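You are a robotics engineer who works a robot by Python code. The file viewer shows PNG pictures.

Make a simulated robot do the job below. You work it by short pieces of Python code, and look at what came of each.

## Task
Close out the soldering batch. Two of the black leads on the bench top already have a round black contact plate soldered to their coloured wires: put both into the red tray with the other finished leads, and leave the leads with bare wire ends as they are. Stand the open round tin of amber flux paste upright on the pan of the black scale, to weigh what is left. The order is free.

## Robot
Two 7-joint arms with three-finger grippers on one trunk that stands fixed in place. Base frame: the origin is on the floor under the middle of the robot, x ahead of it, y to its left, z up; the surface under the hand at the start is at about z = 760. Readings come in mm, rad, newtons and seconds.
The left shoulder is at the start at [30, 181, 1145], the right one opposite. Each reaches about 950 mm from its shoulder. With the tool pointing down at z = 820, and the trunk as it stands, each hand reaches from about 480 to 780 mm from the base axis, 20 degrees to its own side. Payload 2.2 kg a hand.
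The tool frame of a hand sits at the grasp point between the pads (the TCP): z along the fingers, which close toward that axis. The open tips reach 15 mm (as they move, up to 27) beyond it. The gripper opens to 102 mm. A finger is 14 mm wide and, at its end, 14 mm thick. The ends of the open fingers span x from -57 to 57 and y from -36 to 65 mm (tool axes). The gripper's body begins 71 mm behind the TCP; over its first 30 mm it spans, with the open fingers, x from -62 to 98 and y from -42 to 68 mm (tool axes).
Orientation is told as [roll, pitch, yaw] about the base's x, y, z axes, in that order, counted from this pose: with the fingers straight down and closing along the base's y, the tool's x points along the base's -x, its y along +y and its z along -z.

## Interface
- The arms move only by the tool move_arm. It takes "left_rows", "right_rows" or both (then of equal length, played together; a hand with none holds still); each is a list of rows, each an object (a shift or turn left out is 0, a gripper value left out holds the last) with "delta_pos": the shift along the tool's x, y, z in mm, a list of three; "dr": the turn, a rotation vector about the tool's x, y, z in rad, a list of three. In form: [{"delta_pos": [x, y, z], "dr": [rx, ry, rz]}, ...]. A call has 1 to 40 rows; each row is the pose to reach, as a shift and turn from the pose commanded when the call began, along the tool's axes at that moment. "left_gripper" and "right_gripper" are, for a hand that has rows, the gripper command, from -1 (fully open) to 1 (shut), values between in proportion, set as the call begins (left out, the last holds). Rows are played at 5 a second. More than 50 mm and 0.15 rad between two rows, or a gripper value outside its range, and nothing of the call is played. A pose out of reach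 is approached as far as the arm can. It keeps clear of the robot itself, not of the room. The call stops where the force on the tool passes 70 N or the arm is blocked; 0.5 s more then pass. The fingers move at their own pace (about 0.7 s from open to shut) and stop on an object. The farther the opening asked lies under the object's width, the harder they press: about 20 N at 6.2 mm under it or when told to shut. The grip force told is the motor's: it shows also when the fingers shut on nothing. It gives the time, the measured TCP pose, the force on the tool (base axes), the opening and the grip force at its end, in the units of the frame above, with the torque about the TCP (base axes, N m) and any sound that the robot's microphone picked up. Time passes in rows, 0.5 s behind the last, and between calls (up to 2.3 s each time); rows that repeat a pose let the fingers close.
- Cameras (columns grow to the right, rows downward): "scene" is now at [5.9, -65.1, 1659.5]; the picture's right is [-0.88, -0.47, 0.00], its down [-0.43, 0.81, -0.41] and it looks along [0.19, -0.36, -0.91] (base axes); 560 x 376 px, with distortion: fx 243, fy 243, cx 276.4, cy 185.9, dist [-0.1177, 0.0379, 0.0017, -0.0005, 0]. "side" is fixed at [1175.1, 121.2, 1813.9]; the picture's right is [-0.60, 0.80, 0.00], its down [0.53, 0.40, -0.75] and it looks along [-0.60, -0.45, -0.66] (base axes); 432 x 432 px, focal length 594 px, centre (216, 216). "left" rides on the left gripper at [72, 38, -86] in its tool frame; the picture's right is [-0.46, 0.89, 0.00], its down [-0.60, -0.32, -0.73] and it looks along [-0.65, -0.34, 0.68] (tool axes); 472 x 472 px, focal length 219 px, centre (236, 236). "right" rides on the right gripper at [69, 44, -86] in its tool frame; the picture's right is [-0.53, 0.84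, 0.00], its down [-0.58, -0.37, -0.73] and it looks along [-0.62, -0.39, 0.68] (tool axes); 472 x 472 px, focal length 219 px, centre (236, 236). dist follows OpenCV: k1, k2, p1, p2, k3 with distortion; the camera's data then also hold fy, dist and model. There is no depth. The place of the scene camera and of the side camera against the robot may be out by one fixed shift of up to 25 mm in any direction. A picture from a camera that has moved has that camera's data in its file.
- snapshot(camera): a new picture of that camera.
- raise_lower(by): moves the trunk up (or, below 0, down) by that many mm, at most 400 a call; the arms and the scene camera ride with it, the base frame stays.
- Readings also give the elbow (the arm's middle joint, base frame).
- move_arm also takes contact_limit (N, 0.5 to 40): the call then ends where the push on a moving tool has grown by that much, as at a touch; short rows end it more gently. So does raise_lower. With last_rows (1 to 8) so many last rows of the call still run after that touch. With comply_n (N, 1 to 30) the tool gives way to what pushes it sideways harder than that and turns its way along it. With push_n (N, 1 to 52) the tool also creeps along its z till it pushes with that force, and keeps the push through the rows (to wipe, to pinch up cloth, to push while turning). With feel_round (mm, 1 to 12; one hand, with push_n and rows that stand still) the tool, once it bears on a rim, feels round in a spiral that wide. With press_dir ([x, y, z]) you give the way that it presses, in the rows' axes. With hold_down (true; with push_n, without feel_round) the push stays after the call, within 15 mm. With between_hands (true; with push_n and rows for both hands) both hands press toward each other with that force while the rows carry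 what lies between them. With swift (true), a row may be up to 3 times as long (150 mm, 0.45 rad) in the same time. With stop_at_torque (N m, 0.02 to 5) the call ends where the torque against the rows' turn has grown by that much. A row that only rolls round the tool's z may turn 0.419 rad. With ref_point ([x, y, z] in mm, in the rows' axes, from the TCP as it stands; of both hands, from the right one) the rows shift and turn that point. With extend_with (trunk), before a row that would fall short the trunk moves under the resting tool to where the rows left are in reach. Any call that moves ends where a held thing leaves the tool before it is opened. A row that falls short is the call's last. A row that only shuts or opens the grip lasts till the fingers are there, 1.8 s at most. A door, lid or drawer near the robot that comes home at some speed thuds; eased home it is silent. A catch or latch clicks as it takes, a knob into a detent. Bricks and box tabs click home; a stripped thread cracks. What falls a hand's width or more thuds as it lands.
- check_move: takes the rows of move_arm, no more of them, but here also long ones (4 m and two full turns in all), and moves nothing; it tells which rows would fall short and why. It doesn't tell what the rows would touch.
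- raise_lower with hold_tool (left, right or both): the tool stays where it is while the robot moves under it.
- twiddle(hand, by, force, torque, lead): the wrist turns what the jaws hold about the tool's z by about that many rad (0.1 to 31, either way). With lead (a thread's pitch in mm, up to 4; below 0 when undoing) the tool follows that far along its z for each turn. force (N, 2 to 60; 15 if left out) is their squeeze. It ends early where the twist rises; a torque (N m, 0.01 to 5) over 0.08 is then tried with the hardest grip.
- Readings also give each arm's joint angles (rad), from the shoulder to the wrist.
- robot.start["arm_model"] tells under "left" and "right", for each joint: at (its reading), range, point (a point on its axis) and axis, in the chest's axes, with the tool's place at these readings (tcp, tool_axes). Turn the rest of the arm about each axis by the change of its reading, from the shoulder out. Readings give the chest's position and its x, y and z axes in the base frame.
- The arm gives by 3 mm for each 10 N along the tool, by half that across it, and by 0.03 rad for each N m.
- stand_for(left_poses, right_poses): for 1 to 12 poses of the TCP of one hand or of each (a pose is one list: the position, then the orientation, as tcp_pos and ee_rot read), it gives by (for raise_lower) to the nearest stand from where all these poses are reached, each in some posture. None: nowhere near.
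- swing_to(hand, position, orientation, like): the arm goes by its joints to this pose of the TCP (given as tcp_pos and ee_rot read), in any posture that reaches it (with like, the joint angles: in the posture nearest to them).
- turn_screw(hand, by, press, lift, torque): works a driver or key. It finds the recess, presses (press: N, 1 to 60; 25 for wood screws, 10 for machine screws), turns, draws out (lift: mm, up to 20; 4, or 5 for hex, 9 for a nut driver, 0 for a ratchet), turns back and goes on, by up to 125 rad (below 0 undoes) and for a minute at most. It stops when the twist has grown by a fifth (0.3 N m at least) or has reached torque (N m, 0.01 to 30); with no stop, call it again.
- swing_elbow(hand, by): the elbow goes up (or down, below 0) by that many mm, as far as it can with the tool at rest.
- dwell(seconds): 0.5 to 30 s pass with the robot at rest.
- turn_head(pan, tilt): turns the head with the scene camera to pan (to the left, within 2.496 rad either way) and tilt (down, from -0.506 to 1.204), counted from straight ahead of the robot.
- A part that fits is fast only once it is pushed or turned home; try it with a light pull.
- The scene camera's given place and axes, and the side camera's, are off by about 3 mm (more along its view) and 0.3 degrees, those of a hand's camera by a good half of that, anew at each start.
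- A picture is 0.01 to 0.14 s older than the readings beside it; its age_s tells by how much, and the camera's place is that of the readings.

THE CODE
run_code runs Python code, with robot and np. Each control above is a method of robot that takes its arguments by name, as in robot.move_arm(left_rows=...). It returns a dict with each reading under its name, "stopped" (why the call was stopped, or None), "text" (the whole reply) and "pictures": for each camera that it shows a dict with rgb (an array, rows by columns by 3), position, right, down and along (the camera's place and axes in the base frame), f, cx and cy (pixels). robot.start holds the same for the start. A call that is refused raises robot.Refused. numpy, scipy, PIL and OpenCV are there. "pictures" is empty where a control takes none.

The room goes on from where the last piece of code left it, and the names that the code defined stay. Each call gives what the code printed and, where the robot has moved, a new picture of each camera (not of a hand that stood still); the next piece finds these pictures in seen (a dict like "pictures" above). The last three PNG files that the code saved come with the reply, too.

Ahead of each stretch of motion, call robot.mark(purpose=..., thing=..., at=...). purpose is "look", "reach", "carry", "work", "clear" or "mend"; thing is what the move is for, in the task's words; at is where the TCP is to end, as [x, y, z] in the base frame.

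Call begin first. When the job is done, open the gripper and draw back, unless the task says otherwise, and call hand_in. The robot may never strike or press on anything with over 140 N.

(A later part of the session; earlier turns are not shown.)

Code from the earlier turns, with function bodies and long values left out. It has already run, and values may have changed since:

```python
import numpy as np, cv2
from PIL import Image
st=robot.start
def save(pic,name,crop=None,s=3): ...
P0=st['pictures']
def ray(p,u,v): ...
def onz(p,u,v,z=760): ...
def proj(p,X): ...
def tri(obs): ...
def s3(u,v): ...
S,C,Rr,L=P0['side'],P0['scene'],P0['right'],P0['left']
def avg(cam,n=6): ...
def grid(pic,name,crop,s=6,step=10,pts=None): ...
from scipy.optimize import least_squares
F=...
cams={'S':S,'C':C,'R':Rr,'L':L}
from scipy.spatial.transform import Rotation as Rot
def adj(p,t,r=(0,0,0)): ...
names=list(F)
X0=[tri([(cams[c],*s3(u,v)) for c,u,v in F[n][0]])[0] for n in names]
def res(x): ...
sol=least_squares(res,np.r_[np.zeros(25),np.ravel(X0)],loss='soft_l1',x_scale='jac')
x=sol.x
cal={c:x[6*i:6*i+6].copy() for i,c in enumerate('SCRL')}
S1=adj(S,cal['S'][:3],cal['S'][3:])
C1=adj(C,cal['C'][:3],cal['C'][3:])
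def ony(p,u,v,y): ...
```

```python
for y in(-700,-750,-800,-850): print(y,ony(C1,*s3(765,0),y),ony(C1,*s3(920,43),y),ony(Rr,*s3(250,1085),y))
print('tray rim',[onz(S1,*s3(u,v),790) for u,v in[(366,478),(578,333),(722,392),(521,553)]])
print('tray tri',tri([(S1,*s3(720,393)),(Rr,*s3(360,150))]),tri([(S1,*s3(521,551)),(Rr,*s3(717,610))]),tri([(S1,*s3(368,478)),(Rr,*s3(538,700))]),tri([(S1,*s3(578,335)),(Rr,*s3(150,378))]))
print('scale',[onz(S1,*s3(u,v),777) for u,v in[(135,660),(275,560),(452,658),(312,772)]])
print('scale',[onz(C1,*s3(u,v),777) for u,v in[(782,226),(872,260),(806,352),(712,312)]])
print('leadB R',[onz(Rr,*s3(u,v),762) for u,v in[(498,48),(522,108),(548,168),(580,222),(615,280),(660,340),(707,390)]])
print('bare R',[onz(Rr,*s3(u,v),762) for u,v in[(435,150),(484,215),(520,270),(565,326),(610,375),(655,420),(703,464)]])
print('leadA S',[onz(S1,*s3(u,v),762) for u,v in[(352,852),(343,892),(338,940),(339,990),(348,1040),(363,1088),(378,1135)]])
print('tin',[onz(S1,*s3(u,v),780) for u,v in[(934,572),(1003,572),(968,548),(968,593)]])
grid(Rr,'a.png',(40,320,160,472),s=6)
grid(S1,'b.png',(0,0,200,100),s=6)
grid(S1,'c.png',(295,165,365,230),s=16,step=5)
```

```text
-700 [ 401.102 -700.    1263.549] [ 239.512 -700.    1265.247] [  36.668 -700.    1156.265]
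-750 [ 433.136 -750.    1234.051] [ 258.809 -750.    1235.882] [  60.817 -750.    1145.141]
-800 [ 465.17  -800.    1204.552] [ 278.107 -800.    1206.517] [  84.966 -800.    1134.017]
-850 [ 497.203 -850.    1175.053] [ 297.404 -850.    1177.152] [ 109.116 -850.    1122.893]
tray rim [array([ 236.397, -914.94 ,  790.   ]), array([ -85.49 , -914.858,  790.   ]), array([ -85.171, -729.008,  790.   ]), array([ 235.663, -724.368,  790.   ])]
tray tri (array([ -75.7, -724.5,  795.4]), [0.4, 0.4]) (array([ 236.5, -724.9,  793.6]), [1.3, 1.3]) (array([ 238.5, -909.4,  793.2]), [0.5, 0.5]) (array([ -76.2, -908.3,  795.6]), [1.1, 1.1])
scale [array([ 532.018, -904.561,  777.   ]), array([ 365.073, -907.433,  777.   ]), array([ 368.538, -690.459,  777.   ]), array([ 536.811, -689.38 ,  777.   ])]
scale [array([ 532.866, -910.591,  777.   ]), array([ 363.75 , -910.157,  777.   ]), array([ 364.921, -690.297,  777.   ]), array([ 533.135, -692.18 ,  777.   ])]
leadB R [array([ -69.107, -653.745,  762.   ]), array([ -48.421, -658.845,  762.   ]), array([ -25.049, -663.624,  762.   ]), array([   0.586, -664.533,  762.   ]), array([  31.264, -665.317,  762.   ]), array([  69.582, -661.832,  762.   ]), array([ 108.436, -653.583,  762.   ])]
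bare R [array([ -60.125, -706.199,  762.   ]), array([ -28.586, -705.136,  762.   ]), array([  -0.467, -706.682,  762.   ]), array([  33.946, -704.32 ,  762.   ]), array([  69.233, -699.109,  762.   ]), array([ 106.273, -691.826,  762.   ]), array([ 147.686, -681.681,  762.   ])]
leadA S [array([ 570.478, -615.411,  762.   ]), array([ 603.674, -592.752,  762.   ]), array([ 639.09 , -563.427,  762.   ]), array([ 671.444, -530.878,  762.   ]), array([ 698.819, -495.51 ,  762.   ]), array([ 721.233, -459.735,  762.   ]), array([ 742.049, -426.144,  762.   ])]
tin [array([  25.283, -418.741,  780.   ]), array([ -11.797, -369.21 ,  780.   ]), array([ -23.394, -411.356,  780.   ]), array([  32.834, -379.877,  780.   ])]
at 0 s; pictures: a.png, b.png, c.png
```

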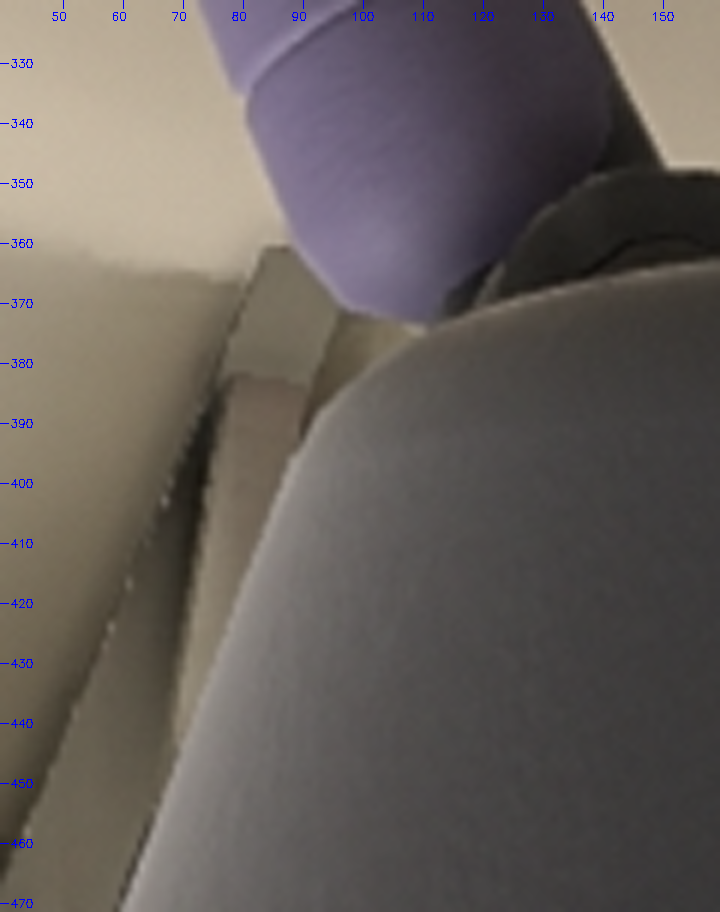

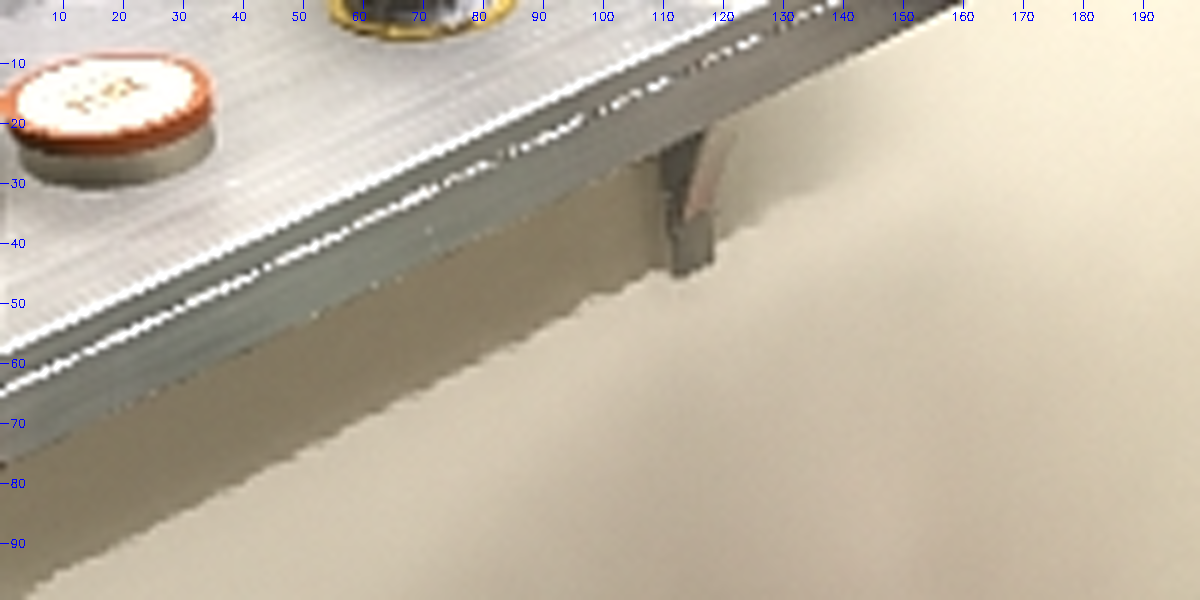

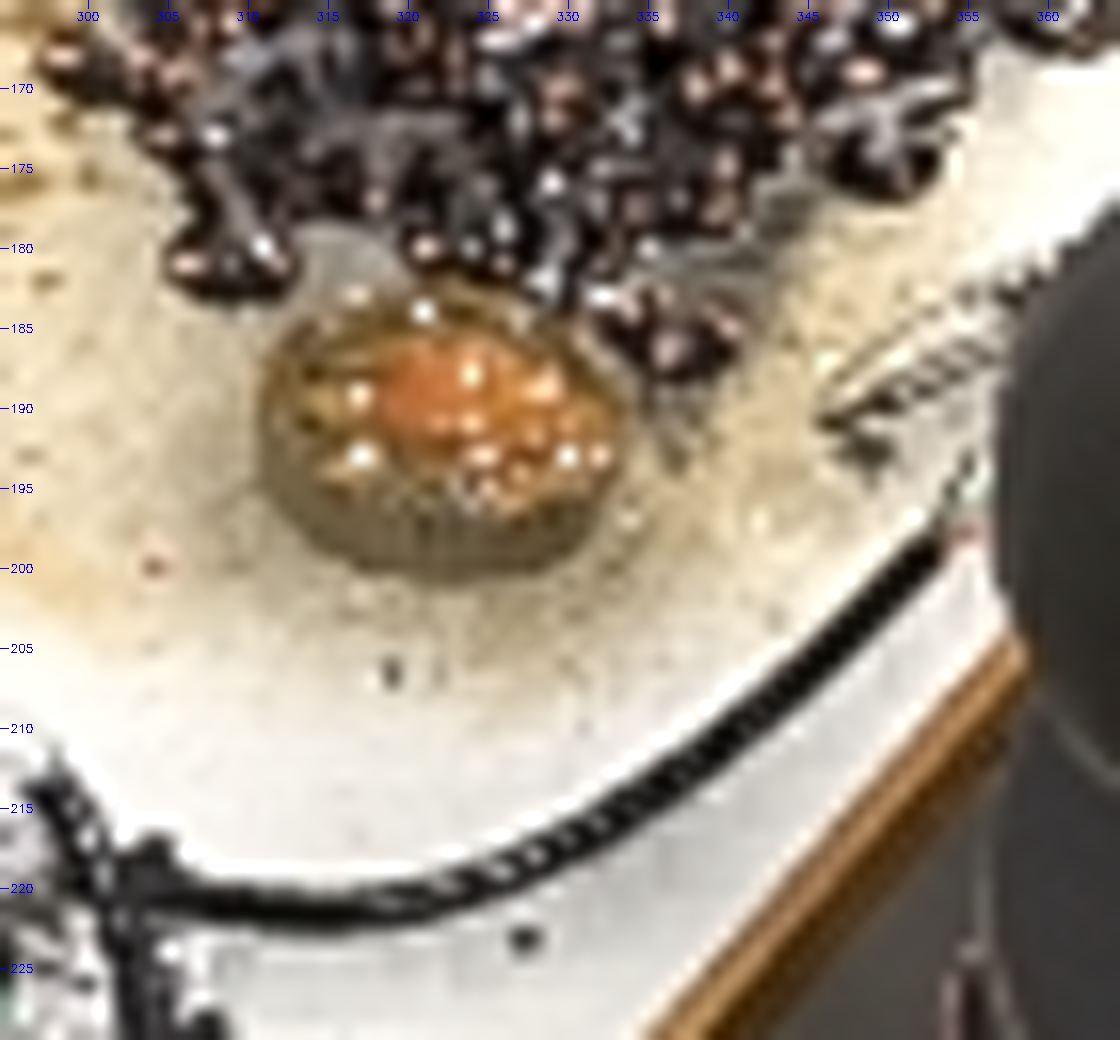

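```python
R0=np.diag([-1.,1,-1])
def Rm(rpy): return Rot.from_euler('xyz',rpy).as_matrix()@R0
cur={'p':np.array(st['right_tcp_pos'],float),'R':Rm(st['right_ee_rot'])}
def row(p,R,base=None):
    b=base or cur
    return {'delta_pos':(b['R'].T@(np.array(p,float)-b['p'])).tolist(),'dr':Rot.from_matrix(b['R'].T@R).as_rotvec().tolist()}
d=np.radians
poses={'B':[20,-668,786,0,0,0],'trayB':[85,-798,792,0,0,0],'tin':[8,-393,790,0,0,d(30)],'tinup':[8,-393,900,0,0,d(30)],'scale':[450,-810,805,0,0,d(40)],'A':[660,-540,786,0,0,d(47)],'trayA':[85,-768,792,0,0,0]}
for n,p in poses.items():
    print(n,robot.stand_for(right_poses=[p])['text'])
    print('   ',robot.check_move(right_rows=[row(p[:3],Rm(p[3:]))])['text'])
print(robot.stand_for(right_poses=list(poses.values()))['text'])
print(tri([(S1,115,45),(Rr,87,360)]))
print('pile',tri([(S1,*s3(716,556)),(Rr,*s3(960,335))]),tri([(S1,*s3(716,556)),(Rr,*s3(905,285))]),tri([(S1,*s3(612,615)),(Rr,*s3(830,515))]),tri([(S1,*s3(775,566)),(Rr,*s3(905,268))]))
```

```text
B by: 0.0
    every row is in reach
trayB by: -100.0
    every row is in reach
tin by: 0.0
    every row is in reach
tinup by: -100.0
    every row is in reach
scale by: None
    right hand would fall short: row 1 (row 1: the arm is stretched; short by 44.0 mm and 0.052 rad; no clear posture reaches the last pose from here; it does with the tool turned by [-0.401, -0.332, 0.0] rad about the base axes; with extend_with the robot looks for a place from which the rows are in reach)
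A by: None
    right hand would fall short: row 1 (row 1: the arm is stretched; short by 9.0 mm and 0.017 rad; the last pose is in reach with the trunk moved by -50.0 mm; with extend_with the robot looks for a place from which the rows are in reach)
trayA by: -100.0
    every row is in reach
by: None
(array([ 167.2, -960.1, 1095.6]), [0.1, 0.1])
pile (array([ 151. , -539.7,  815.7]), [25.3, 25.3]) (array([ 124.1, -555.4,  790.7]), [27.3, 27.3]) (array([ 228.9, -625.8,  762.2]), [0.7, 0.7]) (array([ 106.5, -531.8,  784. ]), [3.5, 3.5])
at 0 s; pictures: scene, side
```

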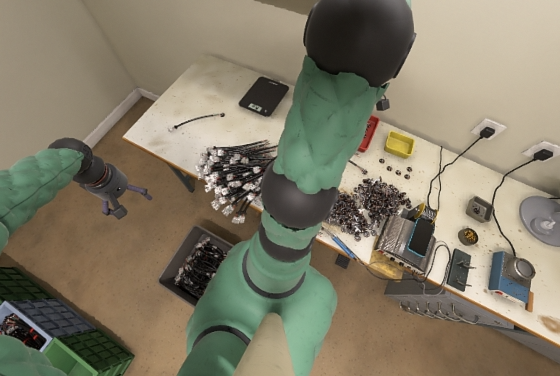

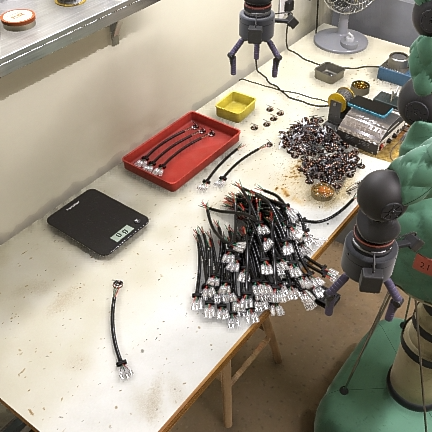

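```python
def Rlean(yaw,lean,az):
    # fingers lean toward azimuth az (deg) by lean (deg)
    a=d(az); ax=np.array([np.sin(a),-np.cos(a),0])
    return Rot.from_rotvec(ax*d(lean)).as_matrix()@Rm([0,0,d(yaw)])
def rpy(R): return Rot.from_matrix(R@R0.T).as_euler('xyz')
print(Rlean(0,10,-56)[:,2])
for pos in[(449,-805),(440,-790),(432,-780),(425,-772)]:
    for ln in(0,4,7,10,13,16):
        R=Rlean(40,ln,-56);p=[*pos,805]
        t=robot.check_move(right_rows=[row(p,R)])['text']
        print(pos,ln,robot.stand_for(right_poses=[p+rpy(R).tolist()])['text'],t[36:190] if len(t)>40 else t)
for pos in[(660,-540),(650,-552)]:
    for ln in(0,3,6):
        R=Rlean(47,ln,-30);p=[*pos,786]
        t=robot.check_move(right_rows=[row(p,R)])['text']
        print(pos,ln,robot.stand_for(right_poses=[p+rpy(R).tolist()])['text'],t[36:190] if len(t)>40 else t)
```

```text
[ 0.097 -0.144 -0.985]
(449, -805) 0 by: None row 1: the arm is stretched; short by 38.0 mm and 0.052 rad; no clear posture reaches the last pose from here; it does with the tool turned by [-0.401, -0
(449, -805) 4 by: None row 1: the arm is stretched; short by 19.0 mm and 0.017 rad; no clear posture reaches the last pose from here; it does with the tool turned by [-0.401, -0
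(449, -805) 7 by: None row 1: the arm is stretched; short by 4.0 mm and 0.0 rad; the last pose is in reach with the trunk moved by -50.0 mm; with extend_with the robot looks for
(449, -805) 10 by: None every row is in reach
(449, -805) 13 by: None every row is in reach
(449, -805) 16 by: -100.0 every row is in reach
(440, -790) 0 by: None row 1: the arm is stretched; short by 17.0 mm and 0.017 rad; no clear posture reaches the last pose from here; it does with the tool turned by [-0.401, -0
(440, -790) 4 by: None every row is in reach
(440, -790) 7 by: None every row is in reach
(440, -790) 10 by: None every row is in reach
(440, -790) 13 by: -100.0 every row is in reach
(440, -790) 16 by: -100.0 every row is in reach
(432, -780) 0 by: None every row is in reach
(432, -780) 4 by: None every row is in reach
(432, -780) 7 by: None every row is in reach
(432, -780) 10 by: -100.0 every row is in reach
(432, -780) 13 by: -100.0 every row is in reach
(432, -780) 16 by: -100.0 every row is in reach
(425, -772) 0 by: None every row is in reach
(425, -772) 4 by: None every row is in reach
(425, -772) 7 by: -100.0 every row is in reach
(425, -772) 10 by: -100.0 every row is in reach
(425, -772) 13 by: -100.0 every row is in reach
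(425, -772) 16 by: -100.0 every row is in reach
(660, -540) 0 by: None row 1: the arm is stretched; short by 9.0 mm and 0.017 rad; the last pose is in reach with the trunk moved by -50.0 mm; with extend_with the robot looks f
(660, -540) 3 by: None every row is in reach
(660, -540) 6 by: None every row is in reach
(650, -552) 0 by: None row 1: the arm is stretched; short by 5.0 mm and 0.0 rad; the last pose is in reach with the trunk moved by -50.0 mm; with extend_with the robot looks for
(650, -552) 3 by: None every row is in reach
(650, -552) 6 by: None every row is in reach
at 0 s; pictures: scene, side
```

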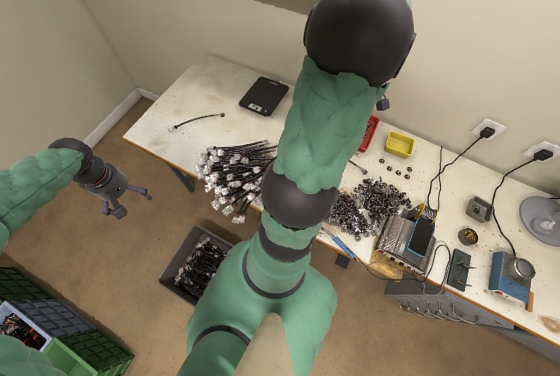

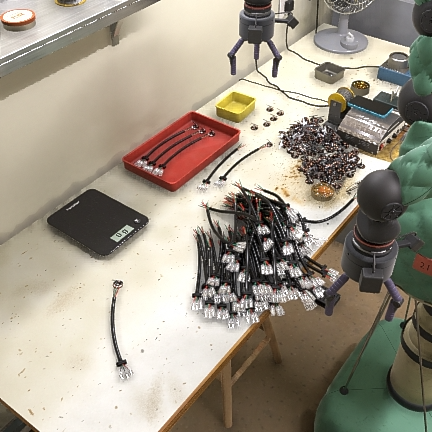

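```python
for yaw in(-30,0,30,60,90):
    print(yaw,robot.stand_for(right_poses=[poses['B'],poses['trayB'],[8,-393,786,0,0,d(yaw)],[8,-393,900,0,0,d(yaw)]])['text'])
am=st['arm_model']['right']
def fk(q,am=am):
    T=np.eye(4);pts=[]
    for i in range(7):
        a=np.array(am['axis'][i]);a=a/np.linalg.norm(a);p=np.array(am['point'][i])
        pts.append(T[:3,:3]@p+T[:3,3])
        M=Rot.from_rotvec(a*(q[i]-am['at'][i])).as_matrix();A=np.eye(4);A[:3,:3]=M;A[:3,3]=p-M@p;T=T@A
    return T[:3,:3]@np.array(am['tcp'])+T[:3,3],T[:3,:3]@np.array(am['tool_axes']).T,np.array(pts)
# finger geometry from hand camera
def onfinger(p,tcp,R,u,v,az):
    o,dd=ray(p,u,v);o=R.T@(o-tcp);dd=R.T@dd
    n=np.array([-np.sin(d(az)),np.cos(d(az)),0]);X=o-dd*(o@n)/(dd@n)
    return np.array([np.hypot(X[0],X[1]),X[2]])
for u,v,az in[(410,480,-30),(1015,455,90),(310,690,-30),(1125,665,90)]:
    print(onfinger(Rr,cur['p'],cur['R'],*s3(u,v),az))
grid(S1,'a.png',(220,0,310,90),s=12,pts=proj(S1,[cur['p']+cur['R']@np.array([58*np.cos(d(a)),58*np.sin(d(a)),15]) for a in(90,-30,210)]))
grid(S1,'b.png',(315,230,425,330),s=10)
grid(Rr,'c.png',(130,0,270,180),s=7)
```

```text
-30 by: -200.0
0 by: -200.0
30 by: -200.0
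60 by: -200.0
90 by: -200.0
[56.021 18.851]
[61.305 14.086]
[ 52.917 -31.181]
[ 58.474 -33.905]
at 0 s; pictures: scene, side, a.png, b.png, c.png
```

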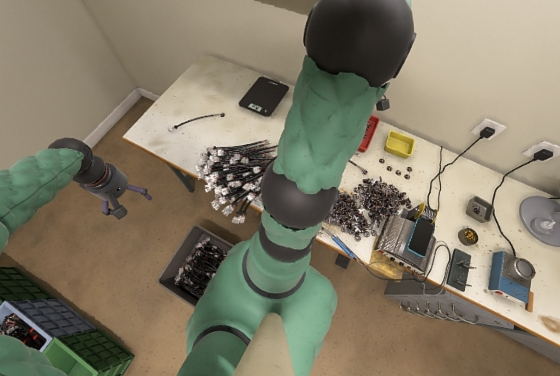

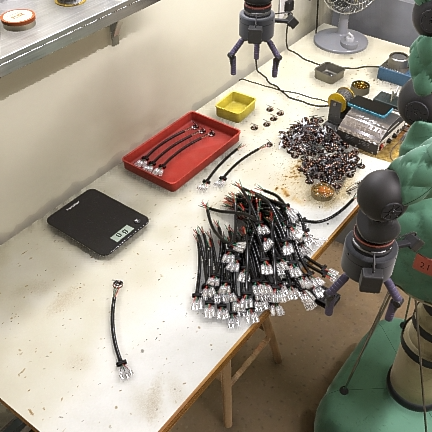

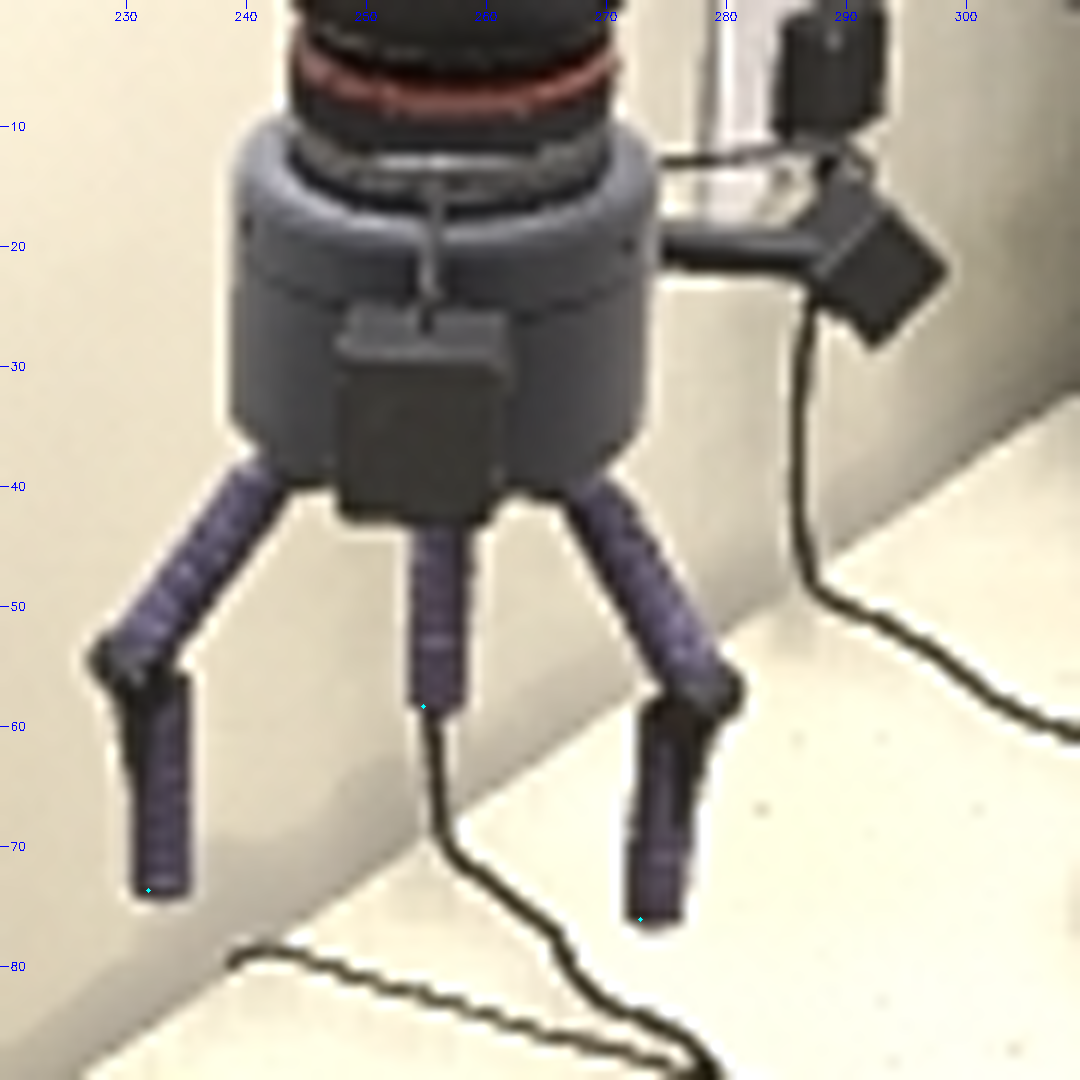

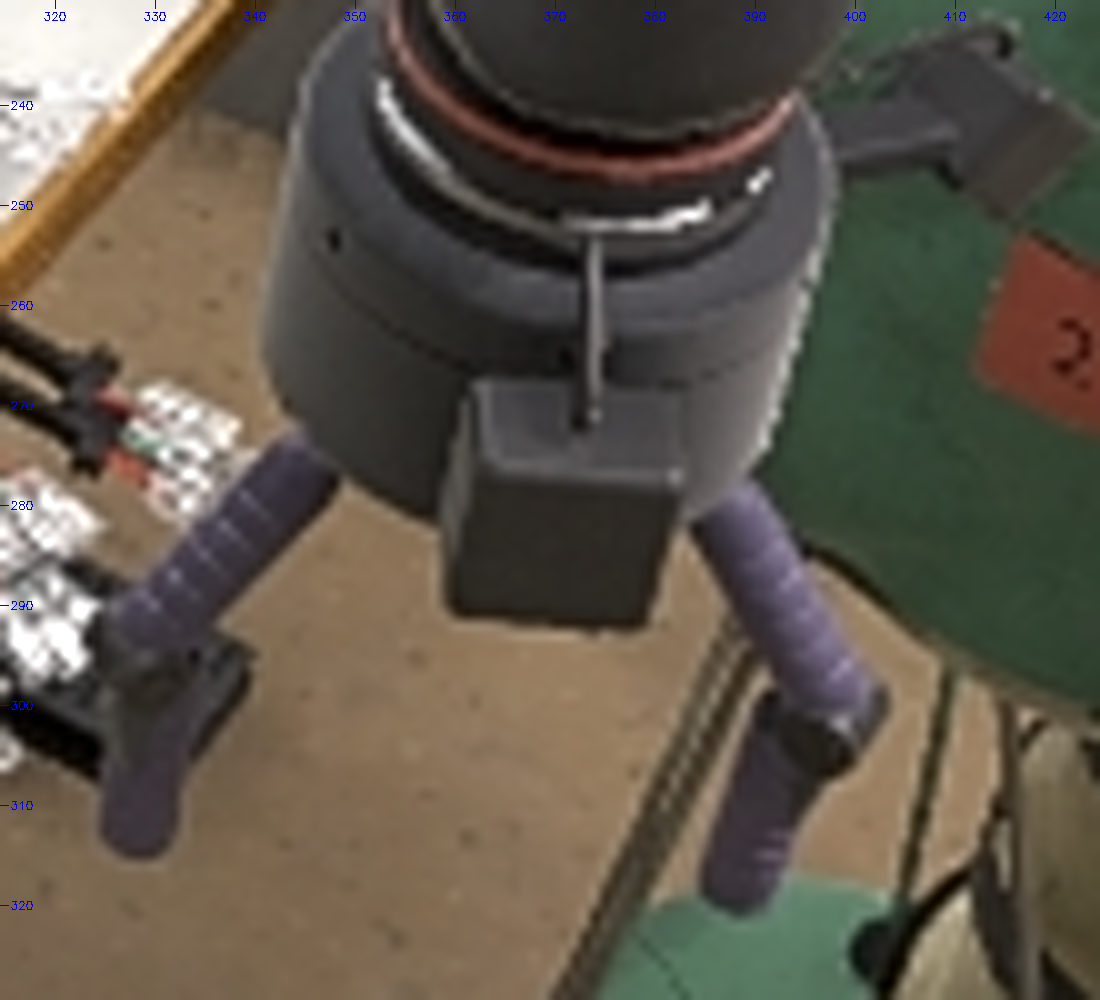

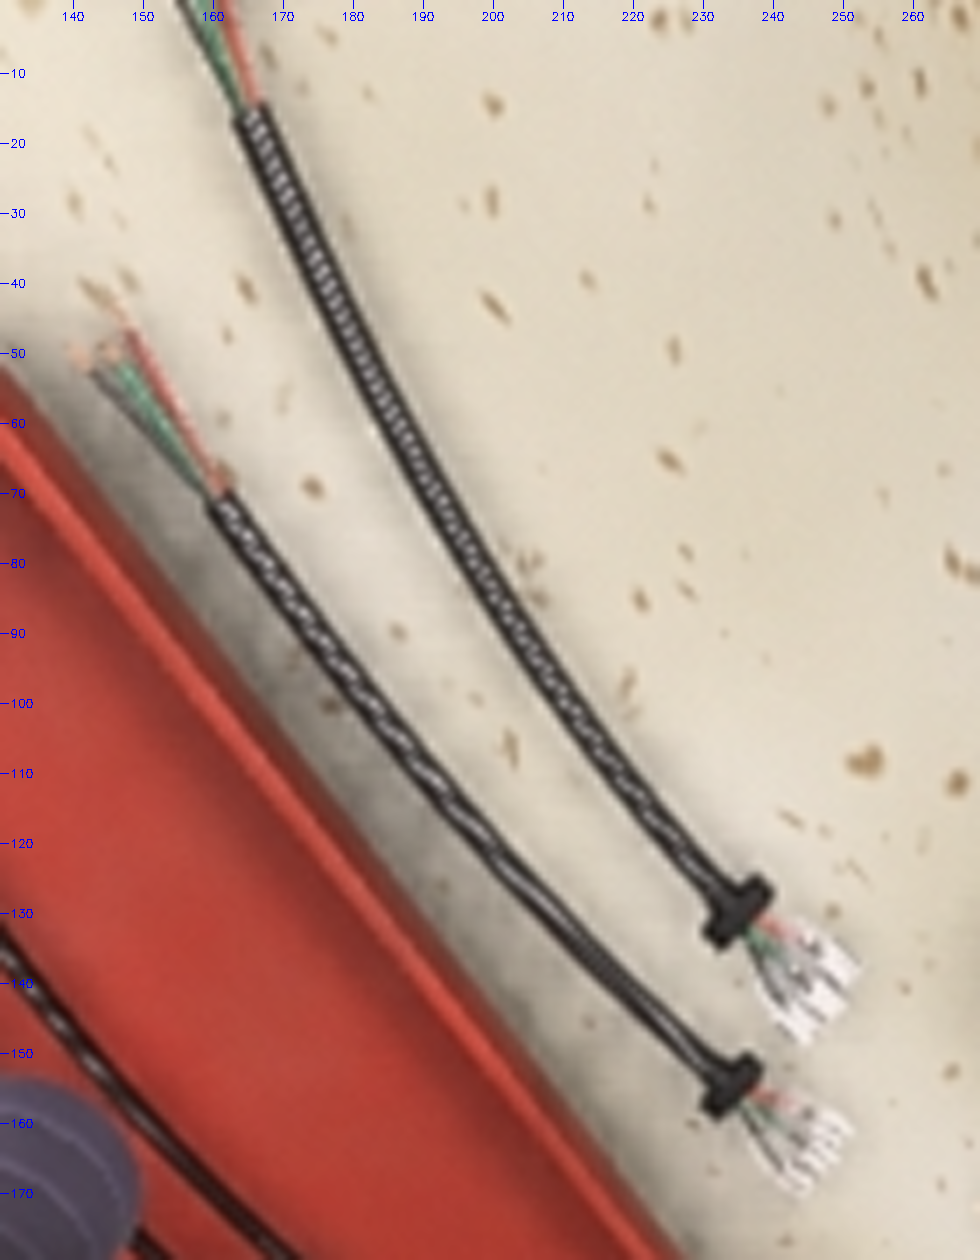

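```python
dz=110
for pos in[(449,-805),(445,-797),(440,-790),(436,-785)]:
    for ln in(0,3,5,7):
        R=Rlean(40,ln,-56);p=[*pos,803+dz]
        t=robot.check_move(right_rows=[row(p,R)])['text']
        print(pos,ln,t[36:100] if len(t)>40 else t)
for ty in(-30,0,30,60,90):
    way=[([20,-668,786],0),([20,-668,860],0),([85,-798,860],0),([85,-798,792],0),([85,-798,860],0),([8,-393,880],ty),([8,-393,785],ty),([8,-393,880],ty),([100,-640,900],ty),([432,-780,850],ty+20),([432,-780,803],ty+20),([432,-780,870],ty+20),([660,-540,870],47),([660,-540,785],47),([660,-540,880],47),([85,-768,860],0)]
    print(ty,robot.check_move(right_rows=[row(np.array(p)+[0,0,dz],Rm([0,0,d(y)])) for p,y in way])['text'])
```

```text
(449, -805) 0 row 1: the arm is stretched; short by 28.0 mm and 0.035 rad; no 
(449, -805) 3 row 1: the arm is stretched; short by 13.0 mm and 0.017 rad; no 
(449, -805) 5 every row is in reach
(449, -805) 7 every row is in reach
(445, -797) 0 row 1: the arm is stretched; short by 17.0 mm and 0.017 rad; no 
(445, -797) 3 every row is in reach
(445, -797) 5 every row is in reach
(445, -797) 7 every row is in reach
(440, -790) 0 row 1: the arm is stretched; short by 6.0 mm and 0.0 rad; no cle
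(440, -790) 3 every row is in reach
(440, -790) 5 every row is in reach
(440, -790) 7 every row is in reach
(436, -785) 0 every row is in reach
(436, -785) 3 every row is in reach
(436, -785) 5 every row is in reach
(436, -785) 7 every row is in reach
-30 every row is in reach
0 every row is in reach
30 every row is in reach
60 every row is in reach
90 right hand would fall short: row 6, 7, 8, 9 (row 6: joint 7 at its end (1 is at the shoulder); short by 54.0 mm and 0.209 rad; another posture of the arm reaches the last pose; with extend_with the robot looks for a place from which the rows are in reach)
at 0 s; pictures: scene, side
```

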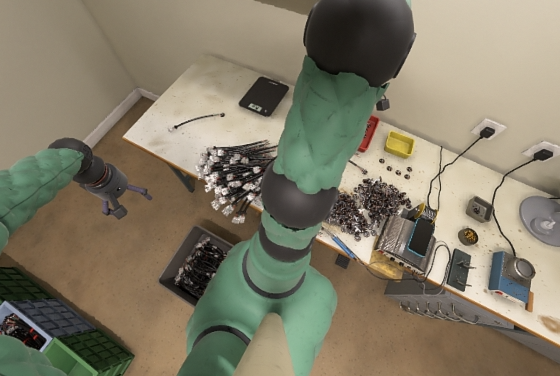

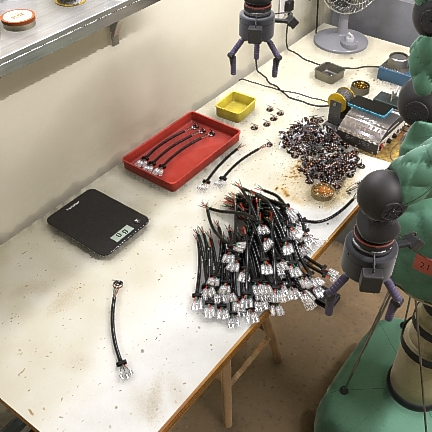

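```python
from scipy.spatial.transform import Slerp
from scipy.interpolate import PchipInterpolator
def G(w): return float(np.clip(1-2*w/102,-1,1))
def show(r):
    print({k:r[k] for k in r if k in('stopped','clock','right_tcp_pos','right_ee_rot','right_force','right_ft_torque','right_gripper_width','right_finger_force','right_joint angles','right_elbow','chest position')})
    for l in r['text'].splitlines():
        if not l.startswith(('left_','right_','clock','chest','head','trunk')):print('  ',l)
def path(way,step=40,rstep=0.12,ease=True):
    # smooth path through waypoints (p,R), from the commanded pose
    ps=np.array([cur['p']]+[np.array(w[0],float) for w in way]);Rs=Rot.from_matrix([cur['R']]+[w[1] for w in way])
    seg=np.maximum(np.linalg.norm(np.diff(ps,axis=0),axis=1)/step,(Rs[:-1].inv()*Rs[1:]).magnitude()/rstep)+1e-6
    s=np.r_[0,np.cumsum(seg)];f=PchipInterpolator(s,ps);sl=Slerp(s,Rs)
    n=max(1,int(np.ceil(s[-1])))
    while True:
        w=np.ones(n+(2 if ease else 0))
        if ease: w[0]=.45;w[-1]=.3; w[-2]=min(w[-2],.7)
        t=np.minimum(np.cumsum(w)/w.sum()*s[-1],s[-1])
        P=f(t);Q=sl(t)
        dp=np.linalg.norm(np.diff(np.vstack([ps[:1],P]),axis=0),axis=1).max()
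        QQ=Rot.concatenate([Rs[0],Q]);dr=(QQ[:-1].inv()*QQ[1:]).magnitude().max()
        if dp<49 and dr<.145:break
        n+=1
    return [(P[i],Q[i].as_matrix()) for i in range(len(t))]
def go(way,w=None,step=40,rstep=.12,ease=True,check=True,**kw):
    pp=path(way,step,rstep,ease);rows=[row(p,R) for p,R in pp]
    if check:
        t=robot.check_move(right_rows=rows)['text']
        if 'every row' not in t: raise RuntimeError(t)
    if w is not None: kw['right_gripper']=G(w)
    r=robot.move_arm(right_rows=rows,**kw)
    if r['stopped']: cur['p']=np.array(r['right_tcp_pos'],float);cur['R']=Rm(r['right_ee_rot'])
    else: cur['p'],cur['R']=pp[-1]
    show(r);return r
robot.mark(purpose='reach',thing='finished lead beside the red tray',at=[22,-668,786])
r=robot.raise_lower(by=-110);show(r)
cur['p']=np.array(r['right_tcp_pos'],float);cur['R']=Rm(r['right_ee_rot'])
H1=robot.snapshot(camera='right')['pictures']['right']
r=go([([22,-668,835],Rm([0,0,0]))],w=48)
H2=r['pictures']['right']
save(H1,'a.png',s=3);save(H2,'b.png',s=3)
```

```text
{'stopped': None, 'clock': 2.0, 'right_tcp_pos': [40.8, -609.8, 990.2], 'right_ee_rot': [0.0, 0.0, 0.001], 'right_force': [0.8, 0.0, 0.6], 'right_ft_torque': [0.02, 0.0, -0.02], 'right_gripper_width': 99.7, 'right_finger_force': 0.0, 'right_joint angles': [1.546, -0.271, 0.295, 1.792, -0.01, 0.974, -1.541], 'right_elbow': [30.7, -301.2, 1384.8], 'chest position': [2.3, -1.7, 1035.6]}
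{'stopped': None, 'clock': 4.7, 'right_tcp_pos': [18.3, -665.8, 835.9], 'right_ee_rot': [-0.003, -0.001, 0.001], 'right_force': [-0.3, -0.1, -0.7], 'right_ft_torque': [0.03, -0.04, 0.02], 'right_gripper_width': 45.9, 'right_finger_force': 0.0, 'right_joint angles': [1.6, 0.049, 0.415, 1.641, 0.019, 0.682, -1.613], 'right_elbow': [24.2, -417.9, 1306.7], 'chest position': [2.2, -2.1, 1035.5]}
   right joints allow a turn about the tool's z of: [4.538, -1.396]
Traceback (most recent call last):
  File "code9", line 40, in <module>
    H2=r['pictures']['right']
       ~~~~~~~~~~~~~^^^^^^^^^
KeyError: 'right'
at 5 s; pictures: scene, right, left, side
```

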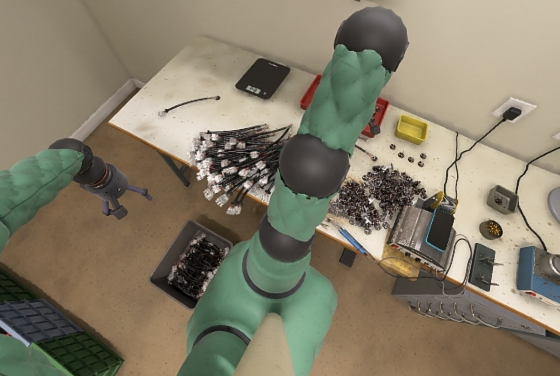

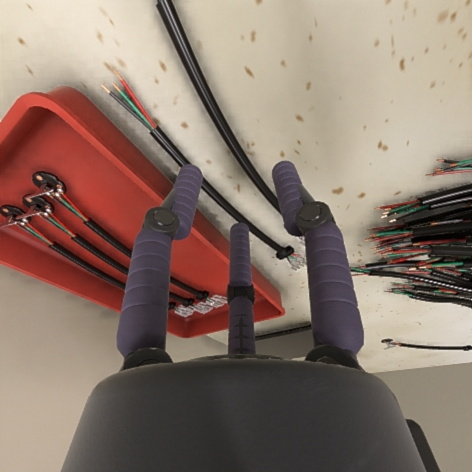

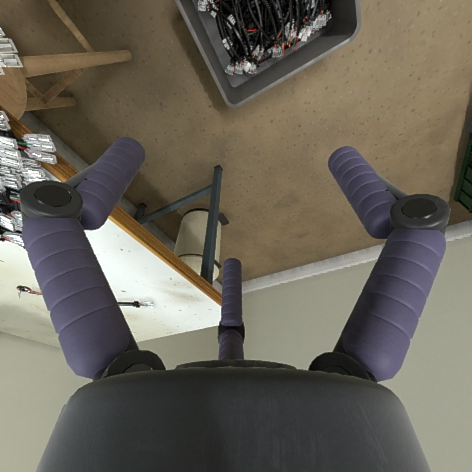

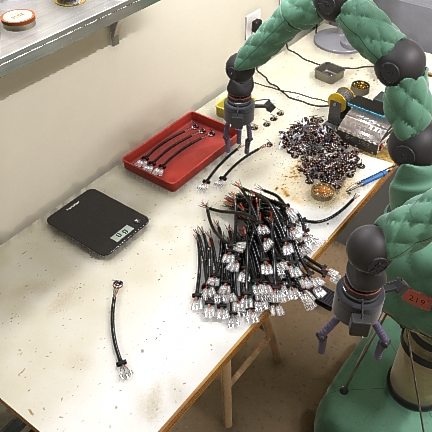

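```python
H2=seen['right'];S2=adj(seen['side'],cal['S'][:3],cal['S'][3:])
for h in(Rr,H1,H2):print(h['position'],h['along'])
def ortho(p,x0,x1,y0,y1,z,s=4):
    xs=np.arange(x0,x1,1/s);ys=np.arange(y1,y0,-1/s);X,Y=np.meshgrid(xs,ys)
    uv=proj(p,np.stack([X.ravel(),Y.ravel(),np.full(X.size,z)],1)).reshape(*X.shape,2).astype(np.float32)
    return cv2.remap(p['rgb'],uv[...,0],uv[...,1],cv2.INTER_CUBIC)
def orthog(p,x0,x1,y0,y1,z,s=4,step=20,circles=()):
    im=ortho(p,x0,x1,y0,y1,z,s).copy();ov=im.copy()
    for x in range(int(np.ceil(x0/step))*step,x1,step):
        cv2.line(ov,(int((x-x0)*s),0),(int((x-x0)*s),im.shape[0]),(0,90,255),1);cv2.putText(im,str(x),(int((x-x0)*s)+2,12),0,.4,(0,0,255),1);cv2.putText(ov,str(x),(int((x-x0)*s)+2,12),0,.4,(0,0,255),1)
    for y in range(int(np.ceil(y0/step))*step,y1,step):
        cv2.line(ov,(0,int((y1-y)*s)),(im.shape[1],int((y1-y)*s)),(0,90,255),1)
        for m in(im,ov):cv2.putText(m,str(y),(2,int((y1-y)*s)-2),0,.4,(0,0,255),1)
    im=cv2.addWeighted(im,.65,ov,.35,0)
    for x,y,r in circles: cv2.circle(im,(int((x-x0)*s),int((y1-y)*s)),int(r*s),(0,255,0),1)
    return im
Image.fromarray(np.vstack([orthog(h,-140,180,-730,-610,763) for h in(Rr,H1,H2)])).save('a.png')
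grid(S2,'b.png',(290,150,400,240),s=10)
save(H2,'c.png',s=3)
# bench height by texture correlation
def hp(im):
    g=im[...,2].astype(np.float32);return cv2.GaussianBlur(g,(0,0),2)-cv2.GaussianBlur(g,(0,0),8)
for a,b in((H1,H2),(Rr,H2),(Rr,H1)):
  for z in(754,757,760,763):
    out=[]
    for box in[(-40,10,-645,-595),(20,90,-645,-585),(-40,20,-595,-555)]:
        A=hp(ortho(a,box[0]-8,box[1]+8,box[2]-8,box[3]+8,z,2));B=hp(ortho(b,*box,z,2))
        m=cv2.matchTemplate(A,B,cv2.TM_CCOEFF_NORMED);_,v,_,l=cv2.minMaxLoc(m);out.append((round(v,2),l[0]/2-8,8-l[1]/2))
    print(z,out)
```

```text
[ -28.1 -565.9 1186.1] [ 0.617 -0.39  -0.683]
[ -26.6 -565.7 1075.1] [ 0.616 -0.39  -0.685]
[ -48.6 -623.5  919.9] [ 0.619 -0.391 -0.681]
754 [(0.39, -1.0, 0.0), (0.41, -1.0, 0.0), (0.02, 6.5, 6.0)]
757 [(0.38, 0.0, 0.5), (0.38, 0.0, 0.5), (0.02, 6.5, 6.0)]
760 [(0.38, 0.5, 1.0), (0.31, 0.5, 1.0), (0.02, 7.0, 6.0)]
763 [(0.36, 1.0, 1.5), (0.24, 2.0, 1.5), (0.02, 7.0, 6.5)]
754 [(0.39, -2.0, -0.5), (0.4, -2.5, -0.5), (0.03, 5.5, 6.0)]
757 [(0.38, -1.5, 0.0), (0.37, -1.0, 0.0), (0.03, 5.5, 6.0)]
760 [(0.37, -1.0, 0.5), (0.3, 0.0, 0.5), (0.03, 5.5, 6.0)]
763 [(0.35, -0.5, 0.5), (0.22, 1.5, 0.5), (0.03, 5.5, 6.0)]
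754 [(0.97, -1.5, -0.5), (0.95, -1.0, -0.5), (0.95, -1.5, 0.0)]
757 [(0.96, -1.5, -0.5), (0.95, -1.0, -0.5), (0.95, -1.5, 0.0)]
760 [(0.95, -1.5, -0.5), (0.93, -1.0, -0.5), (0.95, -1.5, 0.0)]
763 [(0.94, -1.5, -1.0), (0.9, -1.0, -1.0), (0.95, -1.5, 0.0)]
at 5 s; pictures: a.png, b.png, c.png
```

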